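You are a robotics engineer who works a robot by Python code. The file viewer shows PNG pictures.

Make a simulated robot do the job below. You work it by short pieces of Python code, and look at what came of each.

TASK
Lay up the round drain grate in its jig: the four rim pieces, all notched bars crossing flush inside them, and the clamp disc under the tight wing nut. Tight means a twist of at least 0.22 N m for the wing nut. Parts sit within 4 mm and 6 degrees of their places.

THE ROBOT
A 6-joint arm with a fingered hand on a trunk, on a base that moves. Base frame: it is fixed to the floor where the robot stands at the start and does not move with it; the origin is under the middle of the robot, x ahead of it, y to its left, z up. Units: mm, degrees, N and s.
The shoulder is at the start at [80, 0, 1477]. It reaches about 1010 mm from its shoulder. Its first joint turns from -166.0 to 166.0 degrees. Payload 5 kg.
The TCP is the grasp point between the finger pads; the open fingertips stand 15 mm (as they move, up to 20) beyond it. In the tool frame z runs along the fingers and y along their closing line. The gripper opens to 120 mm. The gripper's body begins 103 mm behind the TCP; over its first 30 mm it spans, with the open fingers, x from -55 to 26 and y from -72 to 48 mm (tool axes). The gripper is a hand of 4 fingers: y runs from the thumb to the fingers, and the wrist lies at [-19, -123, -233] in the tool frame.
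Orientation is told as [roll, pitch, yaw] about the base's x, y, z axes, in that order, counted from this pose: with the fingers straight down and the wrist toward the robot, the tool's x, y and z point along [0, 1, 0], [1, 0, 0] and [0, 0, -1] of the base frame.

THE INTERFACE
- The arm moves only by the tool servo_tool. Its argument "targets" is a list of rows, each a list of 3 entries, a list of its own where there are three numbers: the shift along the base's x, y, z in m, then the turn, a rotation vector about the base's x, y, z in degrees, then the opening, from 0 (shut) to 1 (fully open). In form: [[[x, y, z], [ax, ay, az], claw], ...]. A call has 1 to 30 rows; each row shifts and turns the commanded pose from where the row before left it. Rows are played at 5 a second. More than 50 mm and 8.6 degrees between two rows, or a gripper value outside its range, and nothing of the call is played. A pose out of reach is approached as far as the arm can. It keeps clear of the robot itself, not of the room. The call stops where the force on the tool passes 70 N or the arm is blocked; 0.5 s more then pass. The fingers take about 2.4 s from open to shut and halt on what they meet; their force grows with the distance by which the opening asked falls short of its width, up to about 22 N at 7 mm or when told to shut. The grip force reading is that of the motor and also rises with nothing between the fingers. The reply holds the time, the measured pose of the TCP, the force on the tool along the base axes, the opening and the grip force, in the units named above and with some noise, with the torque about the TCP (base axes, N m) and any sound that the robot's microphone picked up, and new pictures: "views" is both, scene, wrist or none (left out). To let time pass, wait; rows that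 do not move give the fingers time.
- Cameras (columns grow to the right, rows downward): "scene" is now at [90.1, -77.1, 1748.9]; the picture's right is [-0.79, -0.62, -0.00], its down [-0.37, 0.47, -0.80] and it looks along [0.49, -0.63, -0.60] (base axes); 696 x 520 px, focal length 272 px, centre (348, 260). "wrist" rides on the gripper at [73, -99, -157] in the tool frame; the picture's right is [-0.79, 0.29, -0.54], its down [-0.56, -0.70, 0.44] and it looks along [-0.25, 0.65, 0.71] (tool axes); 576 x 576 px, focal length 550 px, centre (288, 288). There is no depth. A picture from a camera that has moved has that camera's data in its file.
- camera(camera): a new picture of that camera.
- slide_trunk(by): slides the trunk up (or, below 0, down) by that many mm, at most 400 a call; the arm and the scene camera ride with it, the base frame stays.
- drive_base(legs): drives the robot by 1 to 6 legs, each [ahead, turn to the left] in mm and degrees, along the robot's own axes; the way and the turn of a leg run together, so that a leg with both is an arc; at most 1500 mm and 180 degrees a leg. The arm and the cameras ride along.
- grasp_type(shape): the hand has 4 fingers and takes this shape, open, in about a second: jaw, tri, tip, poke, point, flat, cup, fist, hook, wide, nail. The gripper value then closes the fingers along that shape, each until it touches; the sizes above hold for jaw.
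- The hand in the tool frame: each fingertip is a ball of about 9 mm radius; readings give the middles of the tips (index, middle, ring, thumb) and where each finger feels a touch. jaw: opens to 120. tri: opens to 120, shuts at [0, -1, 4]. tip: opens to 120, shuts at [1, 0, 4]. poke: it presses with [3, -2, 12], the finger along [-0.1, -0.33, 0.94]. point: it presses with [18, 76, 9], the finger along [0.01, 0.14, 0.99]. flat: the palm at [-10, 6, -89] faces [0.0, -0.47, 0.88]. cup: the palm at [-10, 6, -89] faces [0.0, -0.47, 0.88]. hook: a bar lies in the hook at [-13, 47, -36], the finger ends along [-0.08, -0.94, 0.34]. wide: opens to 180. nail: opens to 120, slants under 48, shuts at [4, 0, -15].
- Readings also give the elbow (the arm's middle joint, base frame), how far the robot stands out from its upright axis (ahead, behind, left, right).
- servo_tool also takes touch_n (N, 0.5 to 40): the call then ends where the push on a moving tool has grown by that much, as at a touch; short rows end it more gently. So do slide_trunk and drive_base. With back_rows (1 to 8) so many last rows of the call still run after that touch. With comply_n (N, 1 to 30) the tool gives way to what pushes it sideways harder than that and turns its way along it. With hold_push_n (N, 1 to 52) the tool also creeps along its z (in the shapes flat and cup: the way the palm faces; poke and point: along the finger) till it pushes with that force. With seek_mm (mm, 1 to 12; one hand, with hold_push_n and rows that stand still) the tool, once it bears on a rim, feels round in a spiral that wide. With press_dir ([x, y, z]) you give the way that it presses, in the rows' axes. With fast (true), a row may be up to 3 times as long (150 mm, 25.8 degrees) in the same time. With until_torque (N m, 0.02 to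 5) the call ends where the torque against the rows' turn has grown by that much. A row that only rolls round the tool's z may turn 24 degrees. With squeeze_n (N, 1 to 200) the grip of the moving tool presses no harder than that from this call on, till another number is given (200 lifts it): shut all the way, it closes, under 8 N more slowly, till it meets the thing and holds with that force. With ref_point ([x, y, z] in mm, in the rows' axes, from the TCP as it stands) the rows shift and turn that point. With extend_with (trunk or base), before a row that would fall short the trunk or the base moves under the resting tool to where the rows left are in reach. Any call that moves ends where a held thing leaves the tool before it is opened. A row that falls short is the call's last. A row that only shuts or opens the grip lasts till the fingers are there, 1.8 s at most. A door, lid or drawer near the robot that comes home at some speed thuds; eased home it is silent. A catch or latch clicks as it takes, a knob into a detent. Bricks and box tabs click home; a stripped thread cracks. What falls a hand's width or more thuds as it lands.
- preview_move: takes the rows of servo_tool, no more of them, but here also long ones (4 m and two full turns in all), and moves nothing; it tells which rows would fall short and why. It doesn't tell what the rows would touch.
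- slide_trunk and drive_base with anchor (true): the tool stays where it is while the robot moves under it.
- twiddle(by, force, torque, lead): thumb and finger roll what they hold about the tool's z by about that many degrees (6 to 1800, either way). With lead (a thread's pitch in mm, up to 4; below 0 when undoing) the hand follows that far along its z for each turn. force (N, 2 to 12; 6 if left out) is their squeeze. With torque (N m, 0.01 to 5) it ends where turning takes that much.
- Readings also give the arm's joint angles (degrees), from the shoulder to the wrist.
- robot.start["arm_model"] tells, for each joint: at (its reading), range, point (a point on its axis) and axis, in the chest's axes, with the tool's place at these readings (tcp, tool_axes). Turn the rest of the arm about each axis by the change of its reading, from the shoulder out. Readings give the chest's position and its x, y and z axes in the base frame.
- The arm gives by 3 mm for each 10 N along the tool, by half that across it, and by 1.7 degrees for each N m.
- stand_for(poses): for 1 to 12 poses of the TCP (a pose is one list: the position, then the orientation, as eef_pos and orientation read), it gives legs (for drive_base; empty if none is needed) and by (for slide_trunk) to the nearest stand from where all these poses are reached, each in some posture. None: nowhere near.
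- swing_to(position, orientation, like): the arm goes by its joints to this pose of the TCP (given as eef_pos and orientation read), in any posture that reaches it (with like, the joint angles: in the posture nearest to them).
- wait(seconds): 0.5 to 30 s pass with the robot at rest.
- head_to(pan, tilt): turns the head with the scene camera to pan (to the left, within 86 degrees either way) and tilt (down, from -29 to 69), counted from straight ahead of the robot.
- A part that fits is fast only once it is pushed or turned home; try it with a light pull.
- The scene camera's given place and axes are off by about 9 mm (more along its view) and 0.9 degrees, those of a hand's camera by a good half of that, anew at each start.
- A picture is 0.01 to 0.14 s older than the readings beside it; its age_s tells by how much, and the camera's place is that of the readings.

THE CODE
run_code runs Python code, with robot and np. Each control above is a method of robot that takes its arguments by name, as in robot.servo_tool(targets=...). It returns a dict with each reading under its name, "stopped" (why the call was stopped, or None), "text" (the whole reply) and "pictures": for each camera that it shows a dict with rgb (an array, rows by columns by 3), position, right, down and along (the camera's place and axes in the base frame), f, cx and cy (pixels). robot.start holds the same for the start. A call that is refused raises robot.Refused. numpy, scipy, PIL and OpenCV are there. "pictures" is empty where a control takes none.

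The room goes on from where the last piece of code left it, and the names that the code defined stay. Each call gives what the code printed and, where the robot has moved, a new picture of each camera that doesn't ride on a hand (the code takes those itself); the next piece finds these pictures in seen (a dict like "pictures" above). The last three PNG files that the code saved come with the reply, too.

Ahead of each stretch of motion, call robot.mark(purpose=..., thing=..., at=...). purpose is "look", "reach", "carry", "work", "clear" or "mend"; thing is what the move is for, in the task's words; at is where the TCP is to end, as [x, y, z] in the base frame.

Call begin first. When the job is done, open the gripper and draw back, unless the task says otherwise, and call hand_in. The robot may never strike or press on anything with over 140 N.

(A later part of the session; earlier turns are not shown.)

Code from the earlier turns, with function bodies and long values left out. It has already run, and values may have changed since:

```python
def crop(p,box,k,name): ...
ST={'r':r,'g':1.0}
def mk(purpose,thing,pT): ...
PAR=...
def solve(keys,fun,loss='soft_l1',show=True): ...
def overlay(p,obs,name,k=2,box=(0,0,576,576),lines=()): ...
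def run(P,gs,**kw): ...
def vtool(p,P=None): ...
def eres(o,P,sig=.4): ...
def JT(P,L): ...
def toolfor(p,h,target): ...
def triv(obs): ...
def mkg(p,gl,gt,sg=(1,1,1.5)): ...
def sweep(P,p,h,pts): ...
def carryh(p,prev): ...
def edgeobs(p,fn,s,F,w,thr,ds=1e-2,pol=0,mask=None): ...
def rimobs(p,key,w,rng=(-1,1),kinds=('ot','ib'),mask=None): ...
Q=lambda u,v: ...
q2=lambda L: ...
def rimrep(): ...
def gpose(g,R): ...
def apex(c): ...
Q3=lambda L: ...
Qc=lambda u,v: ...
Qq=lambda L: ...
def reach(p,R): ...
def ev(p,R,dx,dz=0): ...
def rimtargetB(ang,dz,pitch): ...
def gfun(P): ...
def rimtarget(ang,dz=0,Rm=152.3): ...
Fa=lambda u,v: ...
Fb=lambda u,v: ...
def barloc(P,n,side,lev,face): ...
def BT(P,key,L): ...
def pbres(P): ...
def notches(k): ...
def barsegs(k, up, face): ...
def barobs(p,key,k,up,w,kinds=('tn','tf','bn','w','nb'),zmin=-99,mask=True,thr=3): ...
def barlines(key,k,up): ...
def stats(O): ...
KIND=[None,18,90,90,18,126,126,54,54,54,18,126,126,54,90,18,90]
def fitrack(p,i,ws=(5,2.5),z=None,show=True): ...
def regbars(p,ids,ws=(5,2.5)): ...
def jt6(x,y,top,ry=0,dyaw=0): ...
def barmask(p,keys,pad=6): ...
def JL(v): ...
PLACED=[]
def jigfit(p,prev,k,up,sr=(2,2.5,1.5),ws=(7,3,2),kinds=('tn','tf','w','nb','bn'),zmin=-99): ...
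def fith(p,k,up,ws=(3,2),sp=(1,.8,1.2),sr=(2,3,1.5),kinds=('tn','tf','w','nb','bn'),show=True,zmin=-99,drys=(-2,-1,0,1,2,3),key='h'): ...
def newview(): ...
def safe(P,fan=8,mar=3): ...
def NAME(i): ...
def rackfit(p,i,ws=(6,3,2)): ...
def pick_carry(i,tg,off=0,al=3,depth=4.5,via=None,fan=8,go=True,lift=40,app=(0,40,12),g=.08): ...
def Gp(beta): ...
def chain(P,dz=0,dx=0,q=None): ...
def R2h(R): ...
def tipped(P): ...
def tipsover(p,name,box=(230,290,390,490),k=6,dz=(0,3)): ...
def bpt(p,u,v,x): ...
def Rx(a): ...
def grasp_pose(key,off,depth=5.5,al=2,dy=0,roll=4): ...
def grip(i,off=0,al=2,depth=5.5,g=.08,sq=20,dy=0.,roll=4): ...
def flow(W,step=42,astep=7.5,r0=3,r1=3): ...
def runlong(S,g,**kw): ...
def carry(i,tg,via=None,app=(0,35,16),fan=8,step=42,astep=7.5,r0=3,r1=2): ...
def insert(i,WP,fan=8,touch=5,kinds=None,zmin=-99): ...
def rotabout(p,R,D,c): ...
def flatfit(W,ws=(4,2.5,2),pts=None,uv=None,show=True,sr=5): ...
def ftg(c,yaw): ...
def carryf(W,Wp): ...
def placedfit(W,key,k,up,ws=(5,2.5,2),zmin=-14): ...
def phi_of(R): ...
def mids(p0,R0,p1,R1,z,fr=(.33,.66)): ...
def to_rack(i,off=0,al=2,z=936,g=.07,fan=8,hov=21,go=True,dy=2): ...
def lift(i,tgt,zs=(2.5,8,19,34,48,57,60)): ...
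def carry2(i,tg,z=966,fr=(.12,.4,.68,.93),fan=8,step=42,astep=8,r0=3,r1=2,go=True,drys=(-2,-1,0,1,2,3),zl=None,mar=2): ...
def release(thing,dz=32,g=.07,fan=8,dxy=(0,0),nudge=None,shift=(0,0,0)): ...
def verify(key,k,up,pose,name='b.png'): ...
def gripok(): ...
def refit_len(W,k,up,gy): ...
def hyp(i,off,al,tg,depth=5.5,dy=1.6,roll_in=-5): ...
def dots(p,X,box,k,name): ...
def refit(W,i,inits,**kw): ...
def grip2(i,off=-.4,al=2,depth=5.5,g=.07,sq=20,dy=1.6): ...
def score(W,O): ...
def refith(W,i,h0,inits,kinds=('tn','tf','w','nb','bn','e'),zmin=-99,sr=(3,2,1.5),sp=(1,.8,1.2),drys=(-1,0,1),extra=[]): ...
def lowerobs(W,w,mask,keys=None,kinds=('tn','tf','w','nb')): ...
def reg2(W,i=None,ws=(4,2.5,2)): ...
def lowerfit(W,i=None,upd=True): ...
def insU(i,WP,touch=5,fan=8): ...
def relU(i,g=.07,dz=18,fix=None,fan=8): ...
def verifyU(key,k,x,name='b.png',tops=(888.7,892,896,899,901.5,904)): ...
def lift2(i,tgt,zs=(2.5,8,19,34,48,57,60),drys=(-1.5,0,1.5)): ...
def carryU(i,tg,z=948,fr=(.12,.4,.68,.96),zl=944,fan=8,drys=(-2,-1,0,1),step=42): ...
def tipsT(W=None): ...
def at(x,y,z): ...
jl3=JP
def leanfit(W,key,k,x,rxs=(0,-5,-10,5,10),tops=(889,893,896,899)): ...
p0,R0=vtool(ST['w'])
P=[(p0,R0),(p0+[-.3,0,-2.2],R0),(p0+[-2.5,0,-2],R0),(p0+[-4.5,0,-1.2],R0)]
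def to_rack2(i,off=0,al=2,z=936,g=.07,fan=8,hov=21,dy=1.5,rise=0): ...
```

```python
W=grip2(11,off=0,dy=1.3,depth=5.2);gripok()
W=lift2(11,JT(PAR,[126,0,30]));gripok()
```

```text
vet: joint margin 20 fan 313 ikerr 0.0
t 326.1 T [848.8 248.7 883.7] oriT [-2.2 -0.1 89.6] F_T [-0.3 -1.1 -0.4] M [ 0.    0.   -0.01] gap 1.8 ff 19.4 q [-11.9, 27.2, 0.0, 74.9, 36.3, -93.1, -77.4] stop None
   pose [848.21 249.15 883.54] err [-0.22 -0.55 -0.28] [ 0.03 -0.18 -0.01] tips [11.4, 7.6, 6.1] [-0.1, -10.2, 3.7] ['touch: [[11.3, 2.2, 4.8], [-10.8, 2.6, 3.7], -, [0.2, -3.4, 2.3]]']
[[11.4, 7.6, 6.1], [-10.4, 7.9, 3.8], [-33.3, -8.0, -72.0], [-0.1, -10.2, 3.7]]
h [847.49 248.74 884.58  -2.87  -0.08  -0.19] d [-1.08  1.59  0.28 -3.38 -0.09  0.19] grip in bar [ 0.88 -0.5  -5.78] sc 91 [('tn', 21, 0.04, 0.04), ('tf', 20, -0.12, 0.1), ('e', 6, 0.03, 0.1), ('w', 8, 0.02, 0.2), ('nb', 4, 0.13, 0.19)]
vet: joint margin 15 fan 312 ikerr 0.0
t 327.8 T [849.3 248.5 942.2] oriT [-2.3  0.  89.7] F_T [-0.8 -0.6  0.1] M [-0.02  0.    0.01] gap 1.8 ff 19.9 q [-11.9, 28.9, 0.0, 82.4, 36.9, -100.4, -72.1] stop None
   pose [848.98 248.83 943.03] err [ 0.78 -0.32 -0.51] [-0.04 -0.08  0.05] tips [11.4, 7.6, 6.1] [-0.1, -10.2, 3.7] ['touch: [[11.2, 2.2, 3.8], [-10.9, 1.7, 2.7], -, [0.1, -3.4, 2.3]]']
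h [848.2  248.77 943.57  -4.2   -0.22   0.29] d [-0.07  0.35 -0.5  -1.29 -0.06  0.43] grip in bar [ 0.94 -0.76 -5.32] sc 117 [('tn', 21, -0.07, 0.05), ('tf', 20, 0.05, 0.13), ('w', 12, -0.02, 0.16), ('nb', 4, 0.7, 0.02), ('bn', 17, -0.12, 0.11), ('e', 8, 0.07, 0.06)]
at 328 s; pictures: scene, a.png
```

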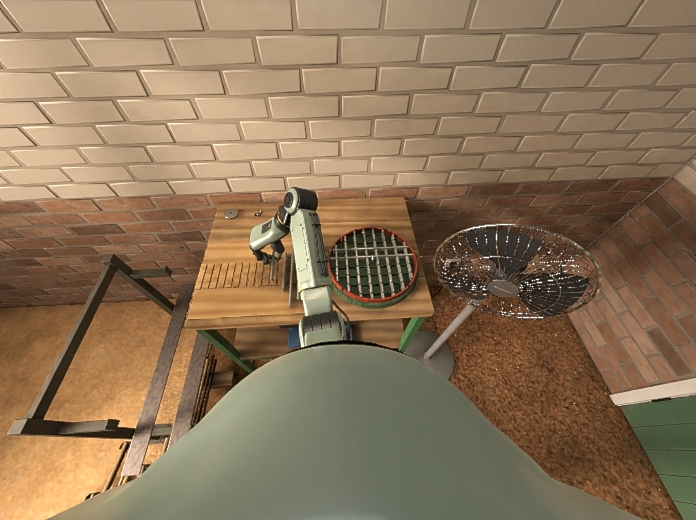

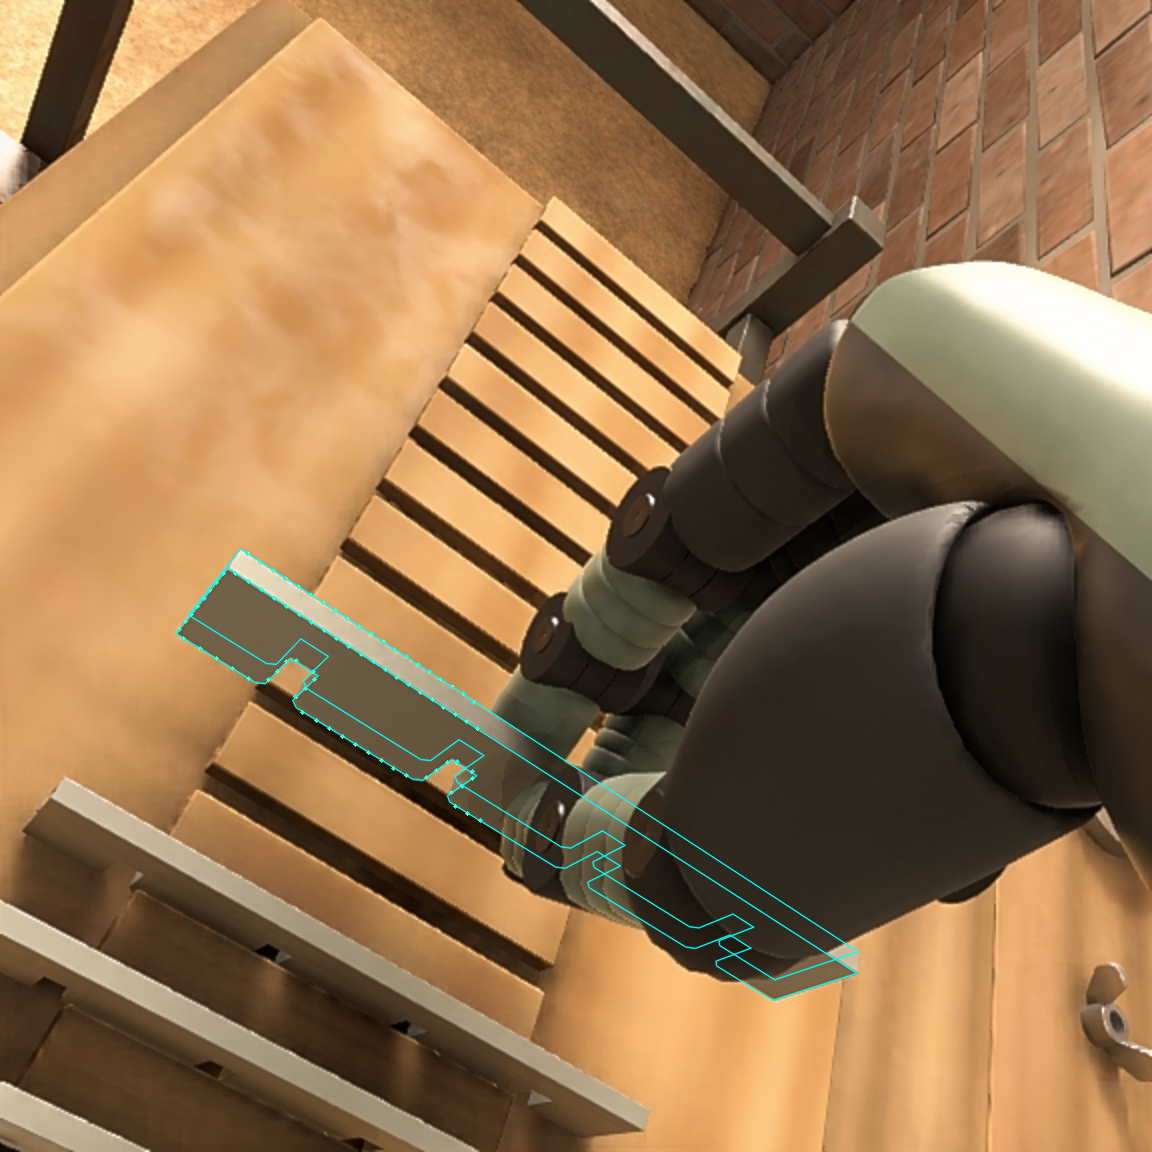

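```python
Wnut2=ST['w']
W=carryU(11,jt6(125.5,0,920,0,-90),z=940,zl=934,fr=(.12,.4,.68,.93),drys=(-1,0,1));gripok()
```

```text
vet: joint margin 15 fan 125 ikerr 0.0
15
t 331.1 T [987.1 -88.2 920.9] oriT [-1.9 -4.2 -0.9] F_T [ 0.4 -1.   0.1] M [0.01 0.01 0.02] gap 2.4 ff 20.2 q [11.0, 28.1, 0.0, 78.0, 8.5, -65.7, -15.3] stop None
   pose [986.67 -87.71 920.53] err [-0.17 -0.35  1.08] [ 0.1  -0.05  0.09] tips [11.4, 7.6, 6.1] [1.4, -9.4, 1.8] ['touch: [[10.7, 1.6, 3.4], [-10.4, 2.3, 4.0], -, [0.9, -2.9, 2.9]]']
reg [ 0.11 -0.16  0.14  0.01  0.1  -0.14] [(8, 0.2), (17, 0.6)] [('L18', 'tn', 17, -0.7), ('L18', 'tf', 18, -0.0), ('L90', 'tn', 7, -0.4), ('L90', 'tf', 5, 0.3), ('R90', 'tn', 6, -0.2), ('R90', 'tf', 5, 0.2), ('R18', 'tn', 10, 0.4), ('R18', 'tf', 10, 0.4), ('L54', 'tn', 18, 0.3), ('L54', 'tf', 20, -0.3), ('R54', 'tn', 8, 0.0), ('R54', 'tf', 7, 0.1), ('U+54', 'tn', 12, -0.3), ('U+54', 'tf', 18, -0.3)]
h [986.92 -86.97 921.11  -0.19   1.57 -89.5 ] d [ 0.24  0.11 -0.11 -0.13  1.47  0.93] grip in bar [ 1.17 -1.   -5.18] sc 95 [('tn', 21, 0.01, 0.08), ('tf', 20, -0.15, 0.21), ('w', 11, -0.26, 0.63), ('nb', 4, 0.91, 0.12), ('bn', 17, -0.05, 0.05), ('e', 8, 0.28, 0.6)]
in jig [125.68  -0.4  921.11  -0.19   1.57 -89.12]
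at 331 s; pictures: scene, a.png
```

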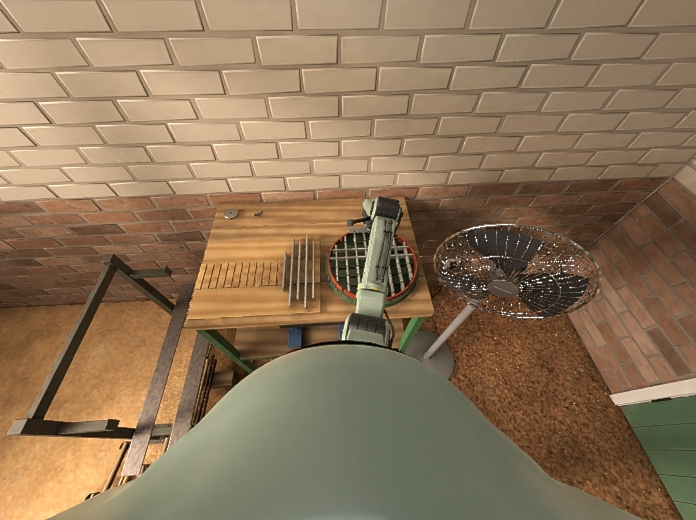

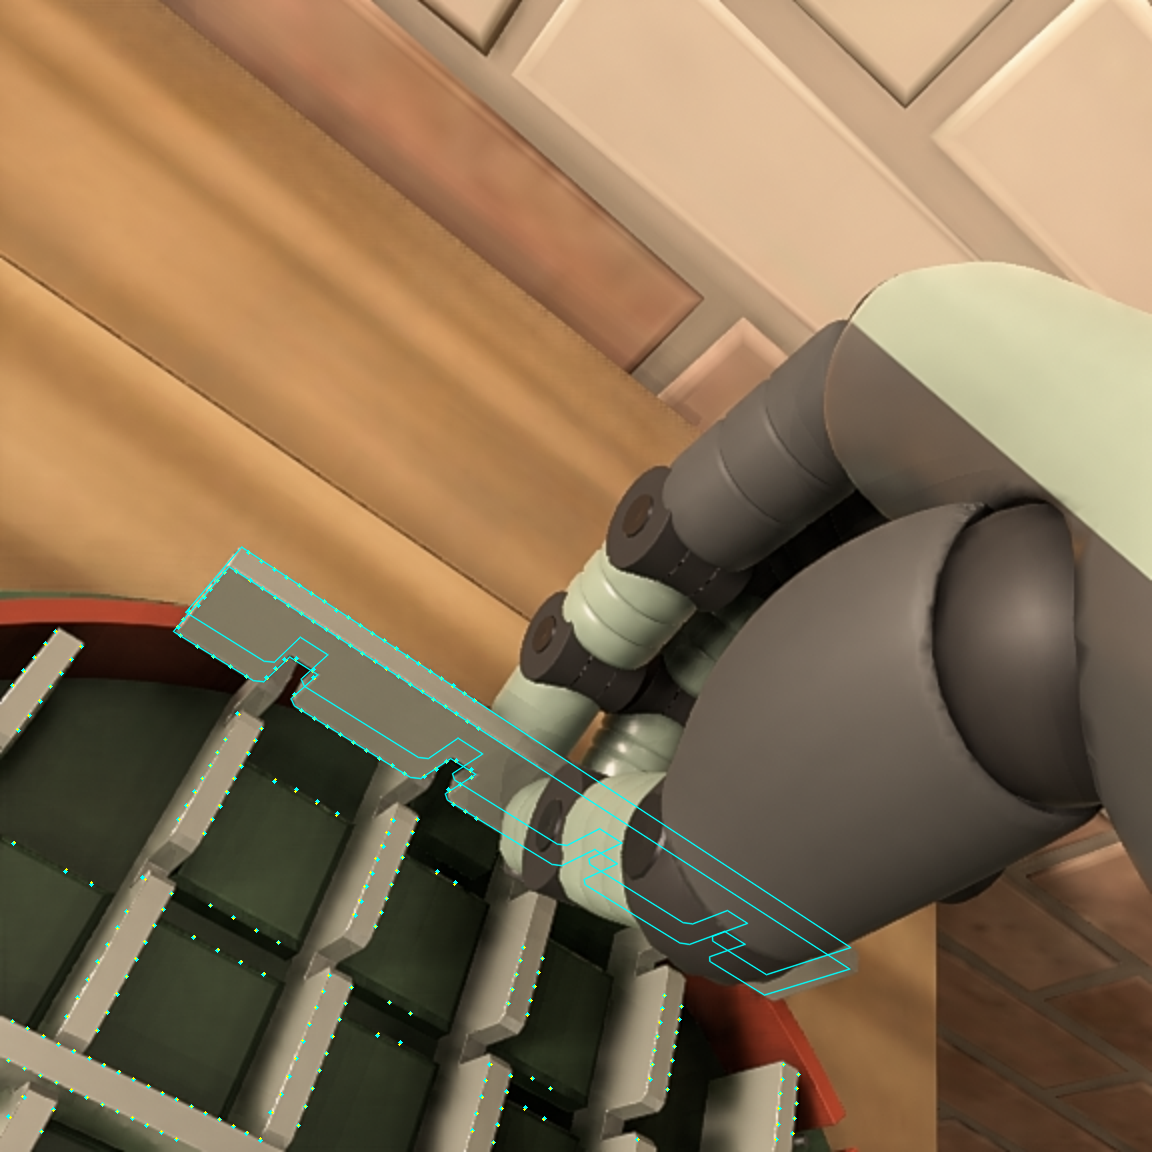

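```python
W=ST['w'];PAR['h']=np.array([848.2,248.77,943.57,-4.2,-.22,.29]);carryh(W,Wnut2)
O=refith(W,11,PAR['h'].copy(),[(0,0,0,0,0,0)],drys=(0,),sr=(1,.15,.15),sp=(.4,.3,.3),kinds=('tn','tf','bn','e'),extra=W['jo']);print(JL(PAR['h']))
overlay(W,[],'b.png',6,box=(330,430,480,540),lines=barlines('h',126,False))
```

```text
h [986.83 -86.97 921.3   -0.44   0.22 -90.45] d [ 0.15  0.11  0.08 -0.4   0.11 -0.02] grip in bar [ 1.06 -0.87 -5.4 ] sc 71 [('tn', 21, 0.04, 0.06), ('tf', 20, -0.04, 0.11), ('bn', 17, -0.01, 0.08), ('e', 8, 0.21, 0.23)]
[125.59  -0.4  921.3   -0.44   0.22 -90.07]
at 331 s; pictures: a.png, b.png
```

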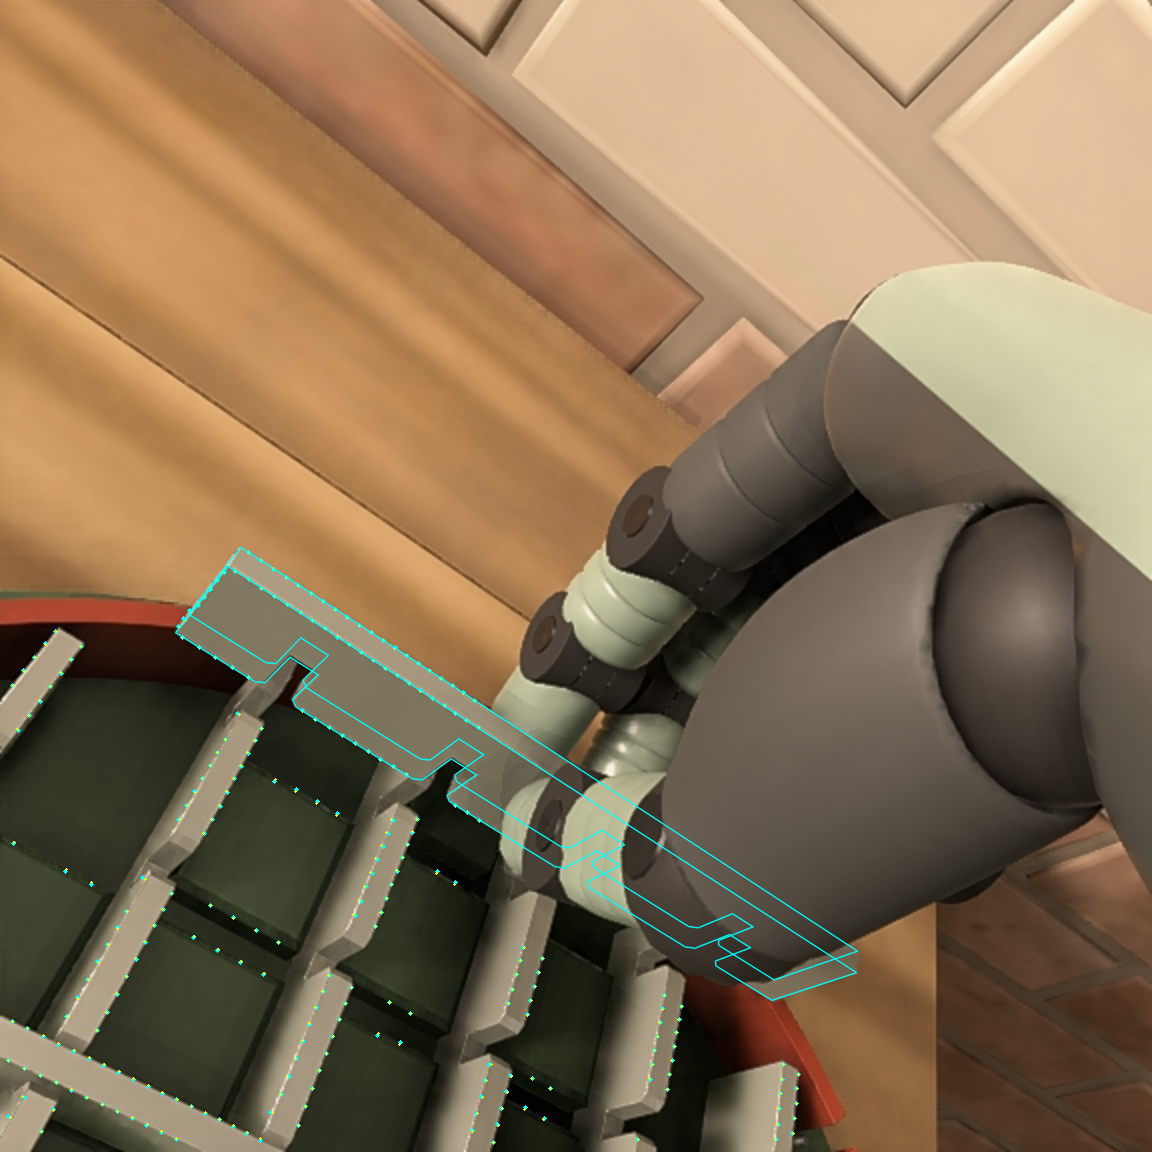

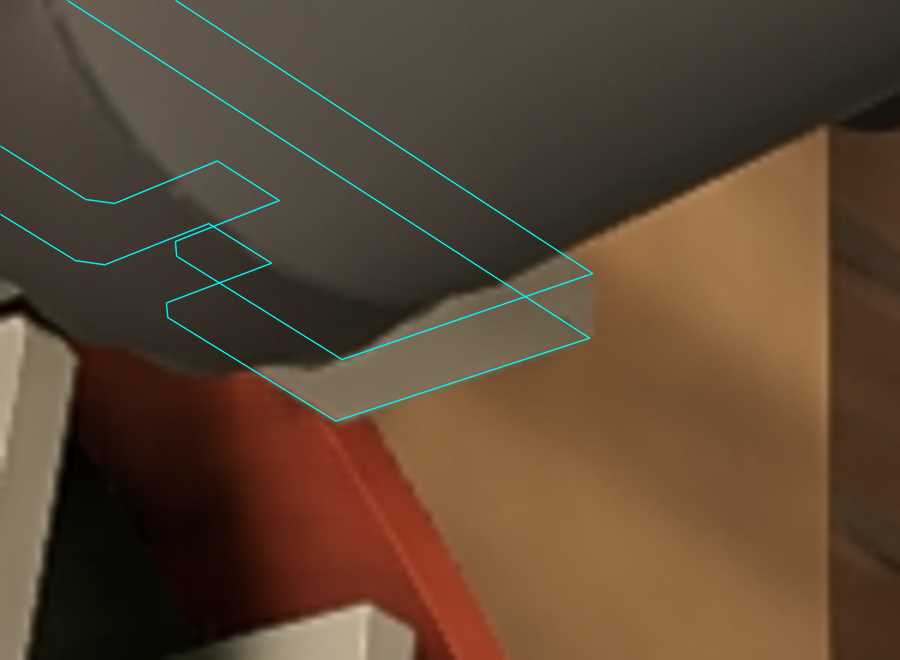

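```python
def insU(i,WP,touch=5,fan=8):
    Wp=ST['w'];h=PAR['h'].copy()
    P=[vtool(Wp)]+[toolfor(Wp,h,jt6(x,y,z,ry,-90)) for x,y,z,ry in WP];safe(P,fan,1)
    r=run(P,[0]*len(WP),touch_n=touch)
    W=newview();carryh(W,Wp);reg2(W,i);PAR['h']=h;carryh(W,Wp)
    if KIND[i]==126: refith(W,i,PAR['h'].copy(),[(0,0,0,0,0,0)],drys=(0,),sr=(1,.2,.2),sp=(.4,.3,.3),kinds=('tn','tf','e'),zmin=-12,extra=W['jo'])
    else: refith(W,i,PAR['h'].copy(),[(0,0,0,0,0,yw) for yw in(0,-1,1)],drys=(-1,0,1),sr=(1,1,.8),sp=(.5,.4,.4),kinds=('tn','tf','w','nb','e'),zmin=-16,extra=W['jo'])
    print('in jig',JL(PAR['h']));return W
W=insU(11,[(125.6,-.1,916,0),(125.8,-.1,911,0),(126,-.1,907,0),(126,-.1,903.3,0)])
```

```text
vet: joint margin 49 fan 118 ikerr 0.0
t 332.3 T [988.3 -89.  902.5] oriT [-1.9 -4.7 -1. ] F_T [ 0.3 -0.2 -0.1] M [ 0.   -0.03 -0.03] gap 2.4 ff 20.2 q [11.0, 27.5, 0.0, 75.7, 8.8, -62.3, -15.9] stop None
   pose [987.77 -88.3  902.24] err [ 0.58 -0.73 -0.44] [ 0.15 -0.16  0.08] tips [11.4, 7.6, 6.1] [1.4, -9.4, 1.8] ['touch: [[12.3, 1.7, 4.3], [-10.9, 2.0, 4.5], -, [1.2, -3.3, 3.6]]']
reg [-0.48  0.33  0.24 -0.04  0.15 -0.05] [(7, 0.03), (12, -1.2)] [('L18', 'tn', 16, -0.5), ('L18', 'tf', 15, 0.2), ('L90', 'tn', 7, -0.4), ('L90', 'tf', 7, 0.4), ('R90', 'tn', 6, -0.2), ('R90', 'tf', 6, 0.4), ('R18', 'tn', 8, 0.3), ('R18', 'tf', 8, 0.3), ('L54', 'tn', 16, 0.2), ('L54', 'tf', 18, -0.4), ('R54', 'tn', 5, 0.0), ('R54', 'tf', 5, 0.2), ('U+54', 'tn', 15, -0.3), ('U+54', 'tf', 22, -0.3)]
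h [987.35 -86.57 903.15   0.33   0.12 -90.36] d [ 0.02  0.51  0.05  0.32  0.01 -0.01] grip in bar [ 1.57 -0.91 -5.44] sc 49 [('tn', 21, -0.04, 0.06), ('tf', 20, 0.2, 0.25), ('e', 4, -0.06, 0.06)]
in jig [126.11   0.01 903.15   0.33   0.12 -89.98]
at 332 s; pictures: scene, a.png
```

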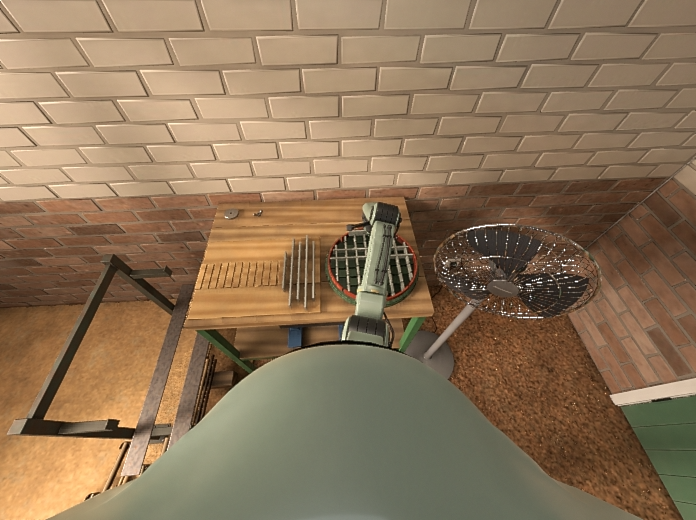

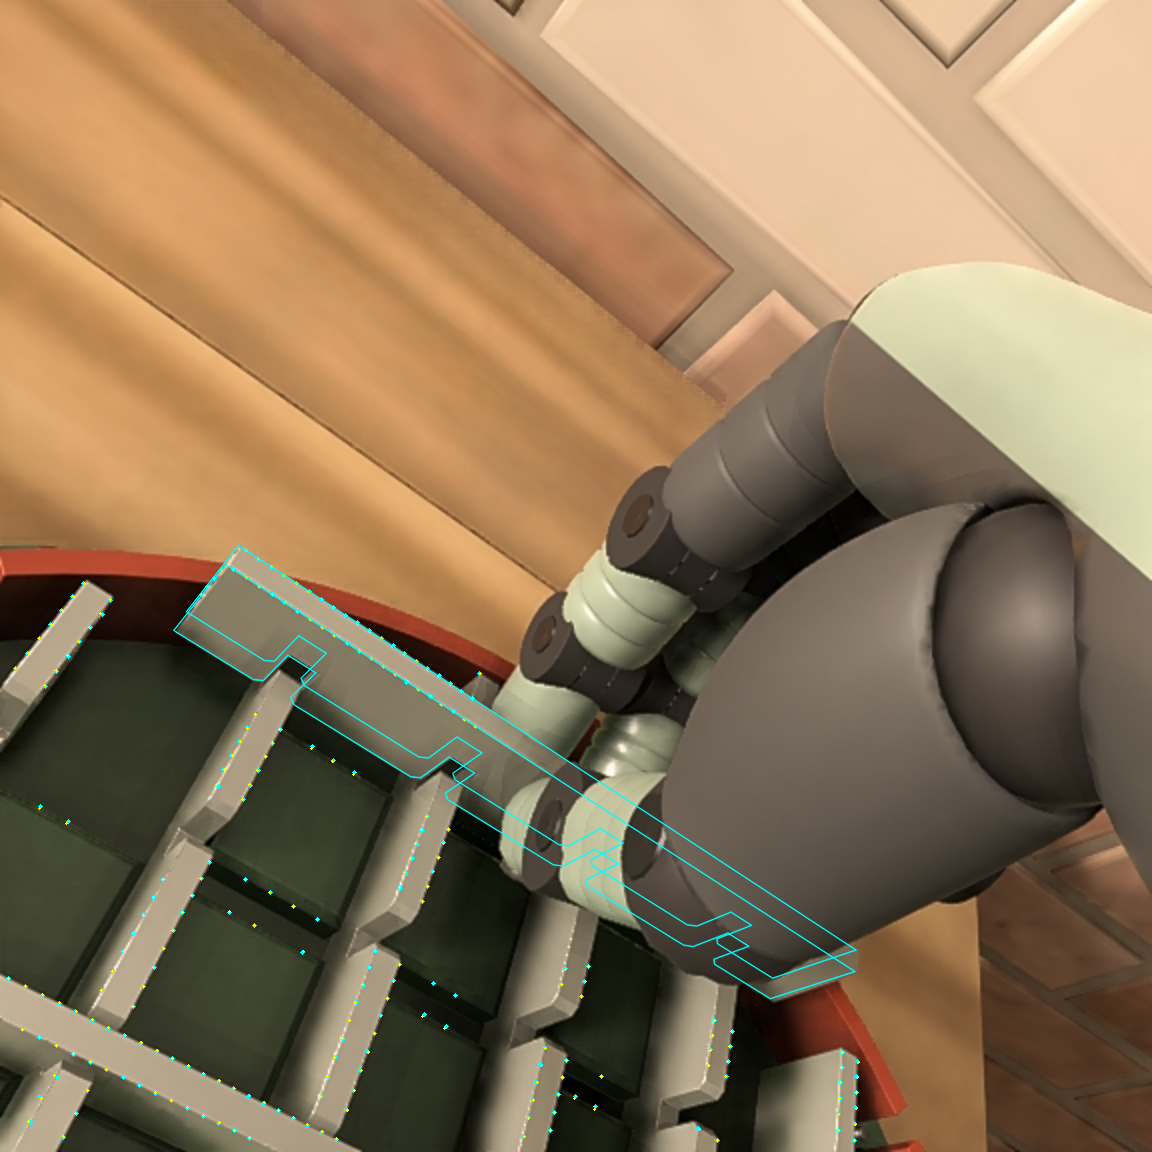

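```python
r=relU(11,dz=16)
W=verifyU('U+126',126,126)
```

```text
vet: joint margin 50 fan 117 ikerr 0.0
t 333.8 T [987.2 -87.8 917.1] oriT [-1.9 -4.7 -1. ] F_T [ 0.5  1.5 -0.8] M [0.03 0.02 0.  ] gap 9.2 ff 0.1 q [10.9, 27.8, 0.0, 77.9, 8.6, -64.7, -15.4] stop None
   pose [987.33 -86.89 917.63] err [ 0.05  1.08 -0.85] [ 0.03 -0.19  0.06] tips [11.9, 13.2, 4.8] [0.2, -14.6, 3.1] []
reg [-0.43 -0.08  0.38 -0.02  0.1  -0.07] [(7, 0.22), (10, -1.12)] [('L18', 'tn', 16, -0.7), ('L18', 'tf', 16, 0.0), ('L90', 'tn', 7, -0.4), ('L90', 'tf', 6, 0.4), ('R90', 'tn', 6, -0.2), ('R90', 'tf', 5, 0.3), ('R18', 'tn', 9, 0.4), ('R18', 'tf', 8, 0.4), ('L54', 'tn', 14, 0.3), ('L54', 'tf', 15, -0.4), ('R54', 'tn', 5, 0.0), ('R54', 'tf', 4, 0.0), ('U+54', 'tn', 12, -0.3), ('U+54', 'tf', 18, -0.3)]
U+126 [125.93  -0.   888.26   0.41   0.58 -90.  ] sc 57 [('tn', 28, -0.09, 0.06), ('tf', 28, 0.28, 0.07), ('e', 2, 0.0, 0.08)]
at 334 s; pictures: scene, b.png
```

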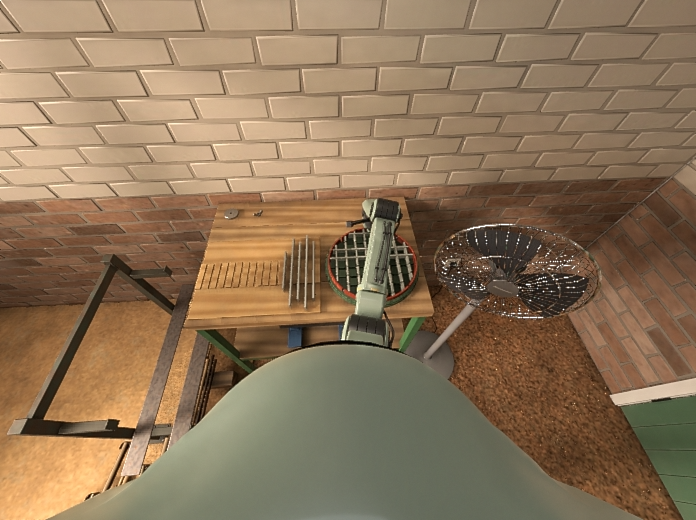

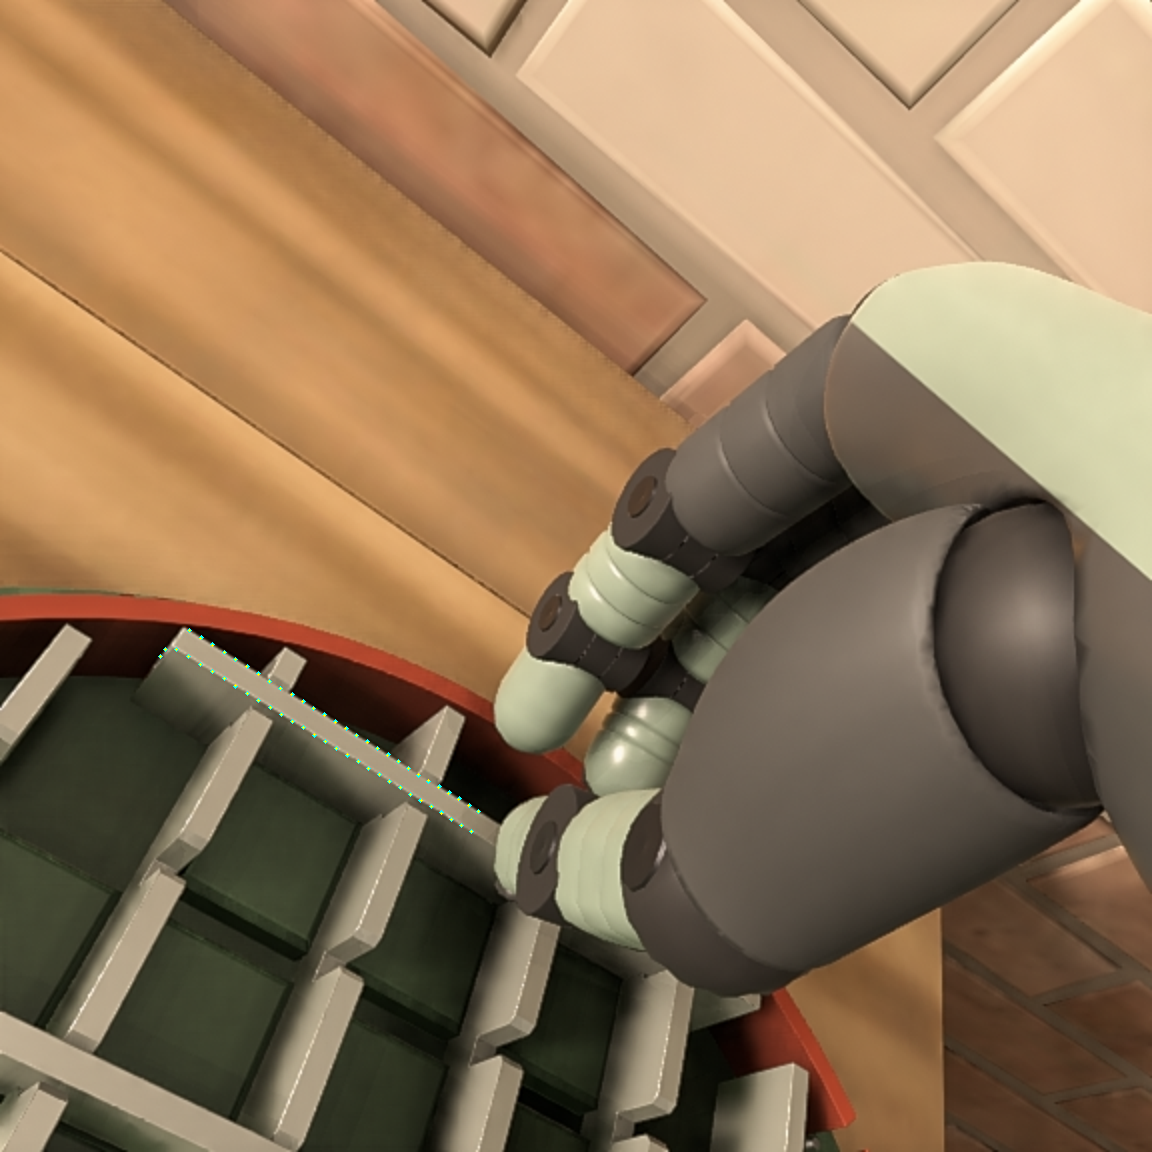

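```python
PLACED.append(('U+126',126));PAR['U+126']=jt6(125.9,0,888.3,0,-90)
W=to_rack2(12,off=0,z=926,dy=1.3)
```

```text
vet: joint margin 18 fan 123 ikerr 0.0
14
t 336.8 T [846.2 224.2 905.3] oriT [-2.3  0.4 89.5] F_T [-0.4 -1.2  0.7] M [-0.02 -0.05  0.02] gap 10.7 ff 0.0 q [-9.6, 27.0, 0.0, 79.2, 36.5, -97.6, -77.0] stop None
   pose [846.66 224.33 905.13] err [-1.09  0.52  0.63] [-0.4  -0.29 -0.07] tips [11.9, 13.2, 4.8] [0.2, -14.6, 3.1] []
b12 [847.62 221.97 884.3    0.88   0.    -0.37] d [-0.27  0.67 -0.    0.88  0.    0.02] sc 102 [('tn', 26, -0.03, 0.04), ('tf', 25, 0.04, 0.05), ('e', 6, 0.06, 0.04), ('w', 8, -0.03, 0.15), ('nb', 4, 0.13, 0.04)]
at 337 s; pictures: scene, a.png
```

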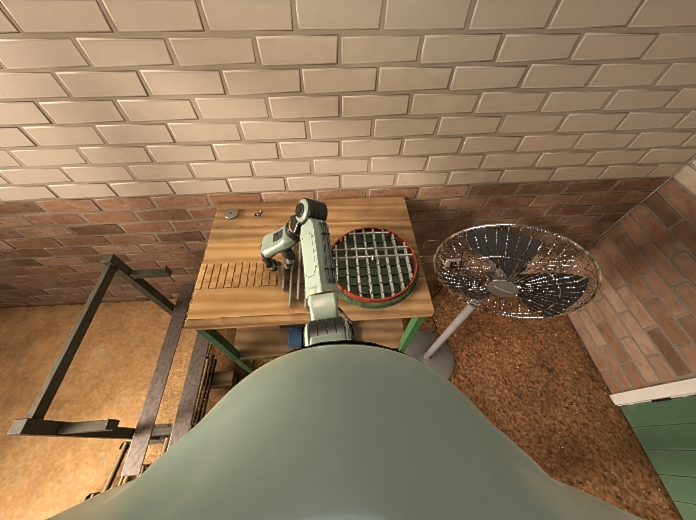

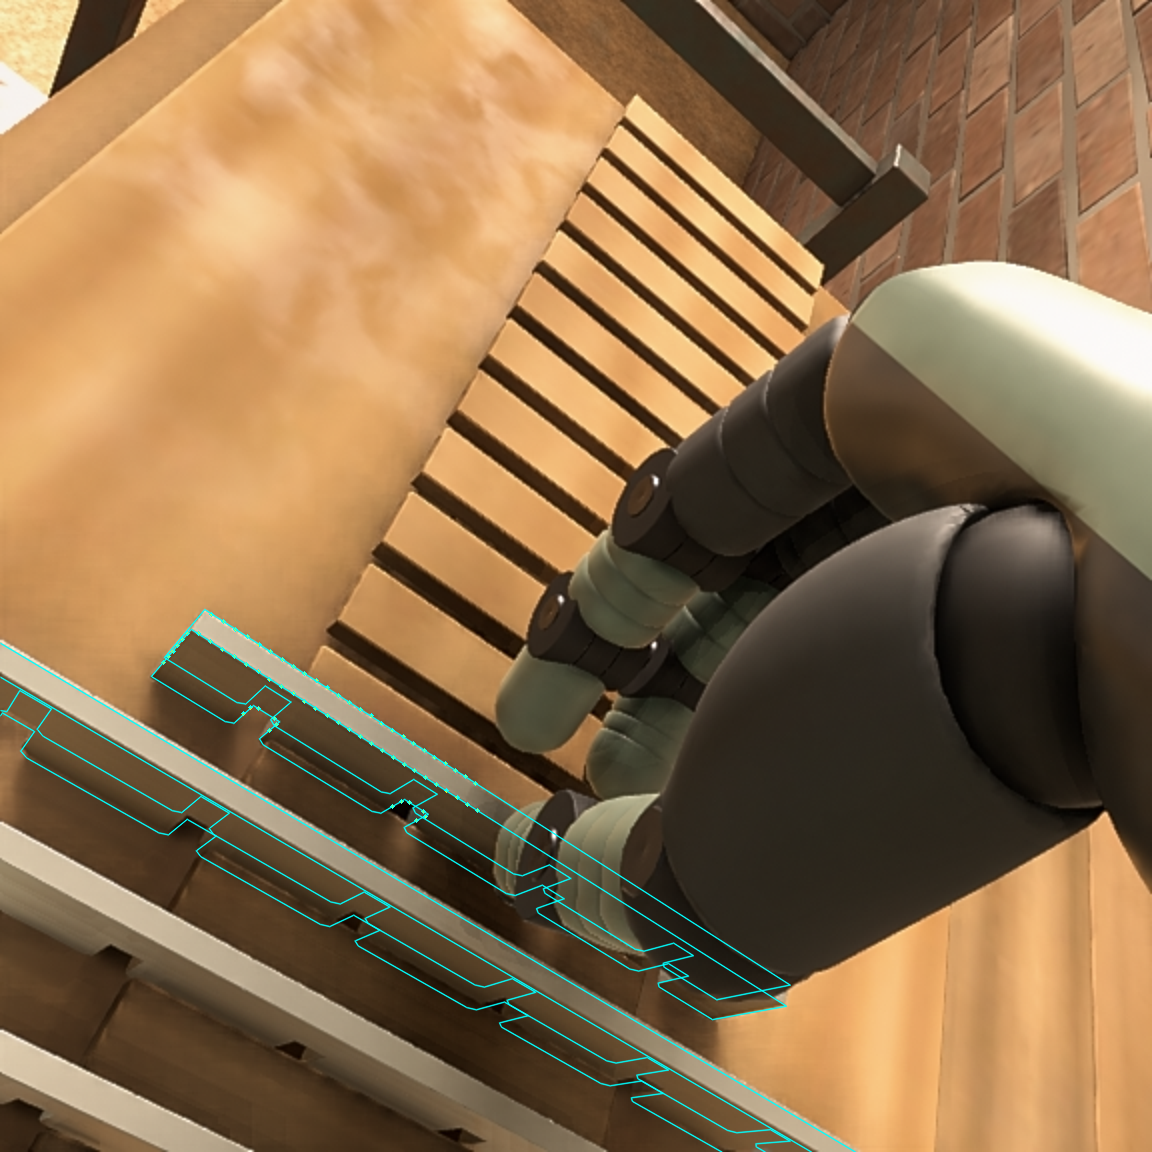

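```python
W=grip2(12,off=-.3,dy=1.3,depth=5.2);gripok()
W=lift2(12,JT(PAR,[-126,0,30]));gripok()
overlay(W,[],'b.png',6,box=(330,430,480,540),lines=barlines('h',126,False))
```

```text
vet: joint margin 18 fan 295 ikerr 0.0
t 338.6 T [848.2 223.  882.8] oriT [-1.9 -0.2 89.5] F_T [-0.1 -0.4 -0.2] M [-0.01  0.02  0.  ] gap 0.4 ff 20.0 q [-9.3, 26.9, 0.0, 75.3, 36.9, -94.9, -79.1] stop None
   pose [847.9  223.23 882.89] err [ 0.72 -1.32 -0.93] [ 0.18  0.21 -0.1 ] tips [11.0, 9.0, 4.5] [0.2, -10.2, 3.2] ['touch: [[10.9, 1.9, 4.3], [-11.4, 2.0, 3.8], -, [0.0, -3.3, 3.8]]']
[[11.0, 9.0, 4.5], [-10.9, 8.4, 4.4], [-33.0, -7.6, -68.2], [0.2, -10.2, 3.2]]
h [847.97 223.27 884.53  -2.21   0.11  -0.1 ] d [ 0.34  1.31  0.24 -3.1   0.11  0.27] grip in bar [ 0.08 -0.98 -6.39] sc 97 [('tn', 22, 0.02, 0.03), ('tf', 20, -0.08, 0.05), ('e', 8, -0.0, 0.17), ('w', 8, 0.08, 0.24), ('nb', 4, 0.18, 0.04)]
vet: joint margin 13 fan 293 ikerr 0.0
t 340.3 T [847.9 225.1 943.4] oriT [-1.9 -0.2 89.5] F_T [-0.2  0.1 -0.7] M [-0.01 -0.01 -0.01] gap 0.0 ff 20.2 q [-9.3, 28.5, 0.0, 82.9, 37.7, -102.1, -73.5] stop None
   pose [848.08 224.68 943.45] err [0.18 1.44 0.55] [ 0.02 -0.05 -0.02] tips [10.2, 8.2, 5.2] [0.2, -10.2, 3.2] ['touch: [[10.7, 1.9, 5.3], [-11.6, 3.3, 3.8], -, [-0.3, -2.8, 4.0]]']
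h [848.17 225.23 944.35  -4.02  -1.34  -0.14] d [ 0.02  0.51 -0.74 -1.83 -1.41 -0.01] grip in bar [-0.07 -1.34 -5.71] sc 121 [('tn', 21, -0.07, 0.07), ('tf', 20, 0.03, 0.08), ('w', 12, -0.03, 0.14), ('nb', 4, 0.7, 0.08), ('bn', 16, -0.11, 0.06), ('e', 9, 0.03, 0.02)]
at 340 s; pictures: scene, a.png, b.png
```

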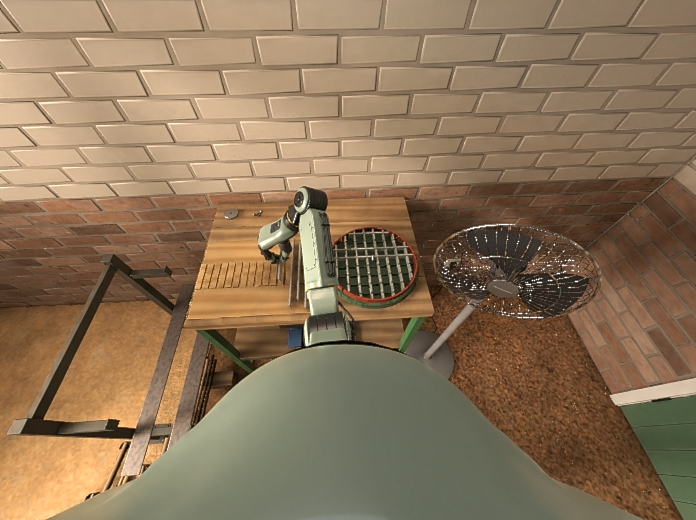

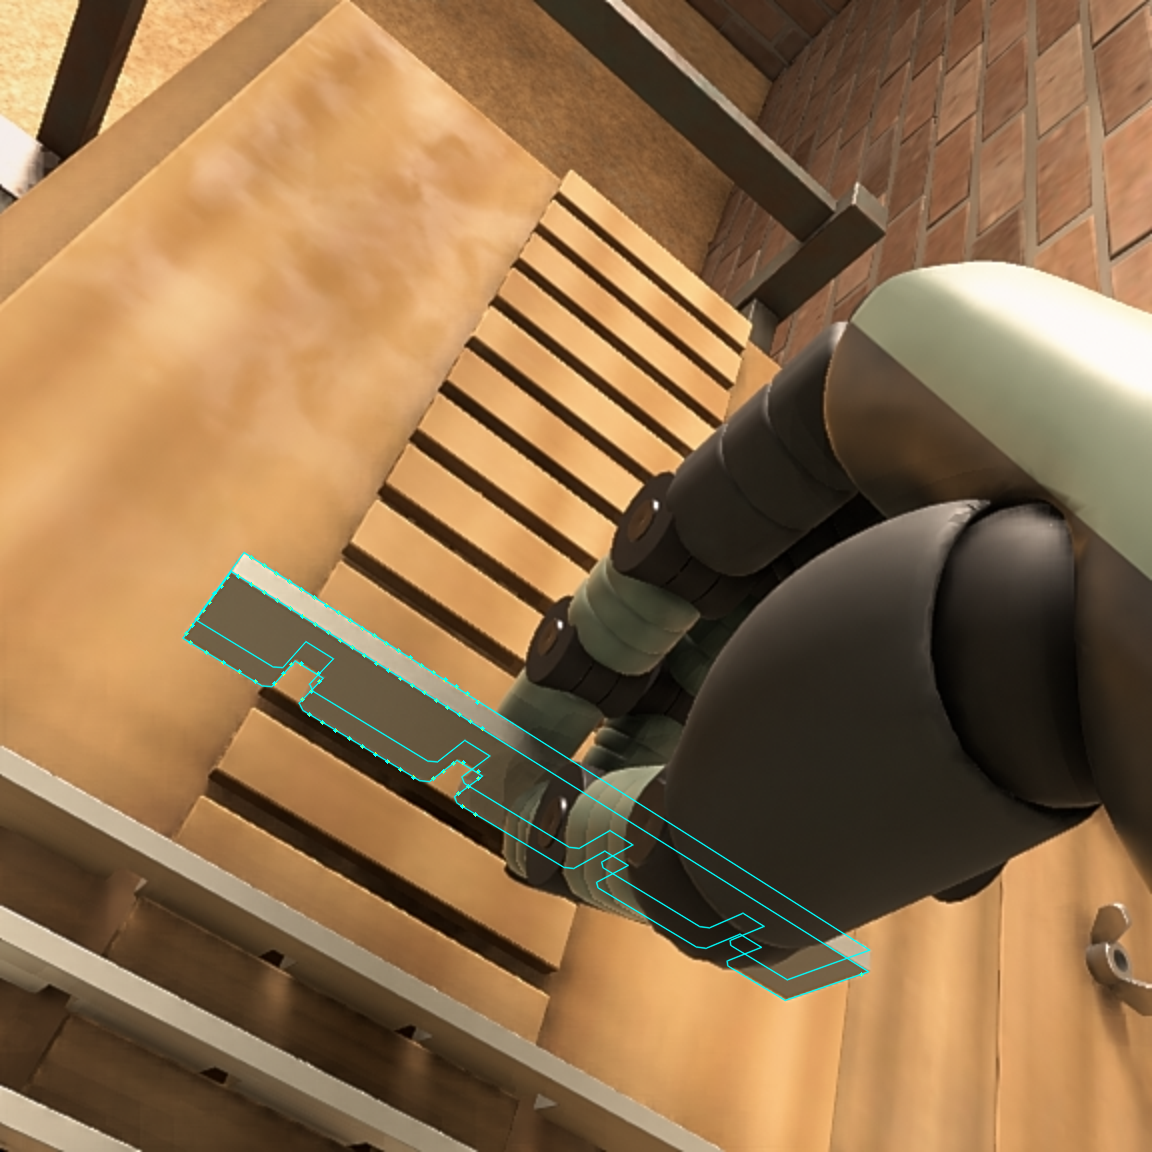

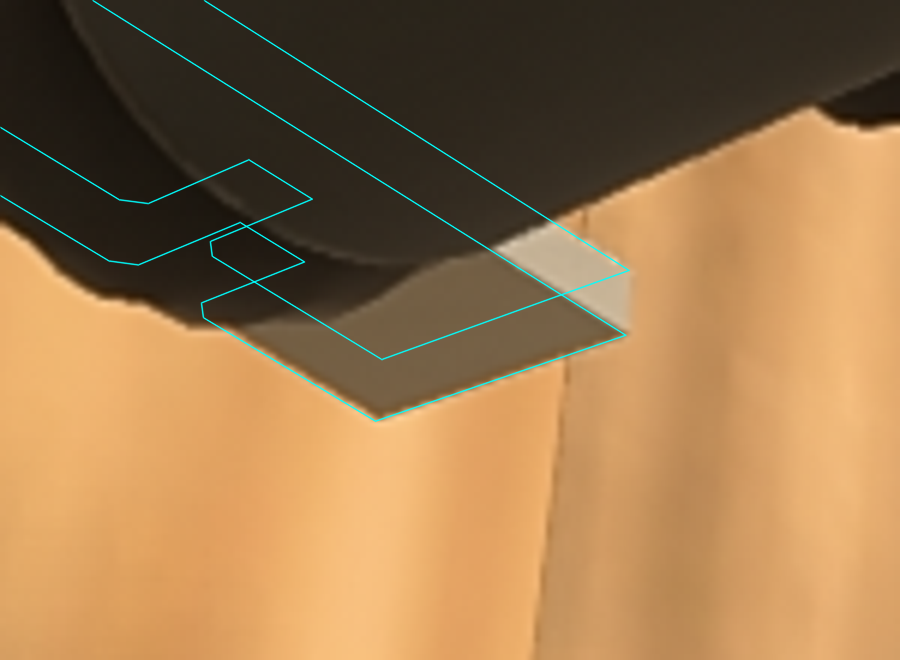

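```python
Wnut3=ST['w'];h12=PAR['h'].copy()
W=carryU(12,jt6(-125.5,0,920,0,-90),z=940,zl=934,fr=(.12,.4,.68,.93),drys=(0,));gripok()
PAR['h']=h12.copy();carryh(W,Wnut3)
O=refith(W,12,PAR['h'].copy(),[(0,0,0,0,0,0)],drys=(0,),sr=(1,.15,.15),sp=(.4,.3,.3),kinds=('tn','tf','bn','e'),extra=W['jo']);print(JL(PAR['h']))
overlay(W,[],'b.png',6,box=(330,430,480,540),lines=barlines('h',126,False))
```

```text
vet: joint margin 13 fan 112 ikerr 0.0
15
t 343.6 T [734.5 -86.4 919.5] oriT [-0.4 -4.2 -0.5] F_T [ 0.3 -0.3 -1.3] M [-0.    0.03 -0.02] gap 0.0 ff 19.5 q [23.2, -4.0, 0.0, 121.7, 17.2, -80.0, -24.0] stop None
   pose [734.51 -85.77 919.42] err [-0.75 -0.97  0.35] [ 0.05 -0.    0.28] tips [10.9, 7.4, 5.1] [-0.8, -9.9, 2.5] ['touch: [[9.8, 2.5, 4.3], [-10.9, 2.8, 3.5], -, [-0.4, -2.9, 3.6]]']
reg [ 0.36  0.32 -0.04 -0.01  0.02 -0.06] [(30, -0.2), (19, -0.8)] [('L18', 'tn', 50, 0.1), ('L18', 'tf', 63, -0.1), ('L90', 'tn', 59, -0.9), ('L90', 'tf', 59, -0.3), ('R18', 'tn', 20, 0.9), ('R18', 'tf', 25, 0.0), ('L126', 'tn', 37, 0.1), ('L126', 'tf', 37, 0.5), ('L54', 'tn', 55, 0.3), ('L54', 'tf', 58, -0.8), ('R54', 'tf', 1, -0.4), ('U+54', 'tn', 60, -0.3), ('U+54', 'tf', 61, 0.2), ('U+18', 'tn', 60, -0.1), ('U+18', 'tf', 57, 0.5), ('U+126', 'tn', 47, -0.1), ('U+126', 'tf', 42, 0.4)]
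h [734.82 -85.37 920.76   0.52   0.28 -89.39] d [-0.54  0.19  0.44  0.54  0.23  0.77] grip in bar [ 0.13 -0.86 -6.14] sc 101 [('tn', 21, -0.07, 0.03), ('tf', 20, 0.16, 0.07), ('w', 11, -0.02, 0.49), ('nb', 4, 0.75, 0.11), ('bn', 16, -0.06, 0.06), ('e', 8, -0.04, 0.1)]
in jig [-126.43   -0.47  920.76    0.52    0.28  -89.01]
h [734.81 -85.35 920.41   0.4   -0.14 -89.99] d [-0.55  0.21  0.1   0.42 -0.19  0.17] grip in bar [ 0.11 -0.83 -5.81] sc 74 [('tn', 21, -0.04, 0.21), ('tf', 20, 0.2, 0.18), ('bn', 16, -0.01, 0.29), ('e', 9, -0.07, 0.17)]
[-126.44   -0.44  920.41    0.4    -0.14  -89.61]
at 344 s; pictures: scene, a.png, b.png
```

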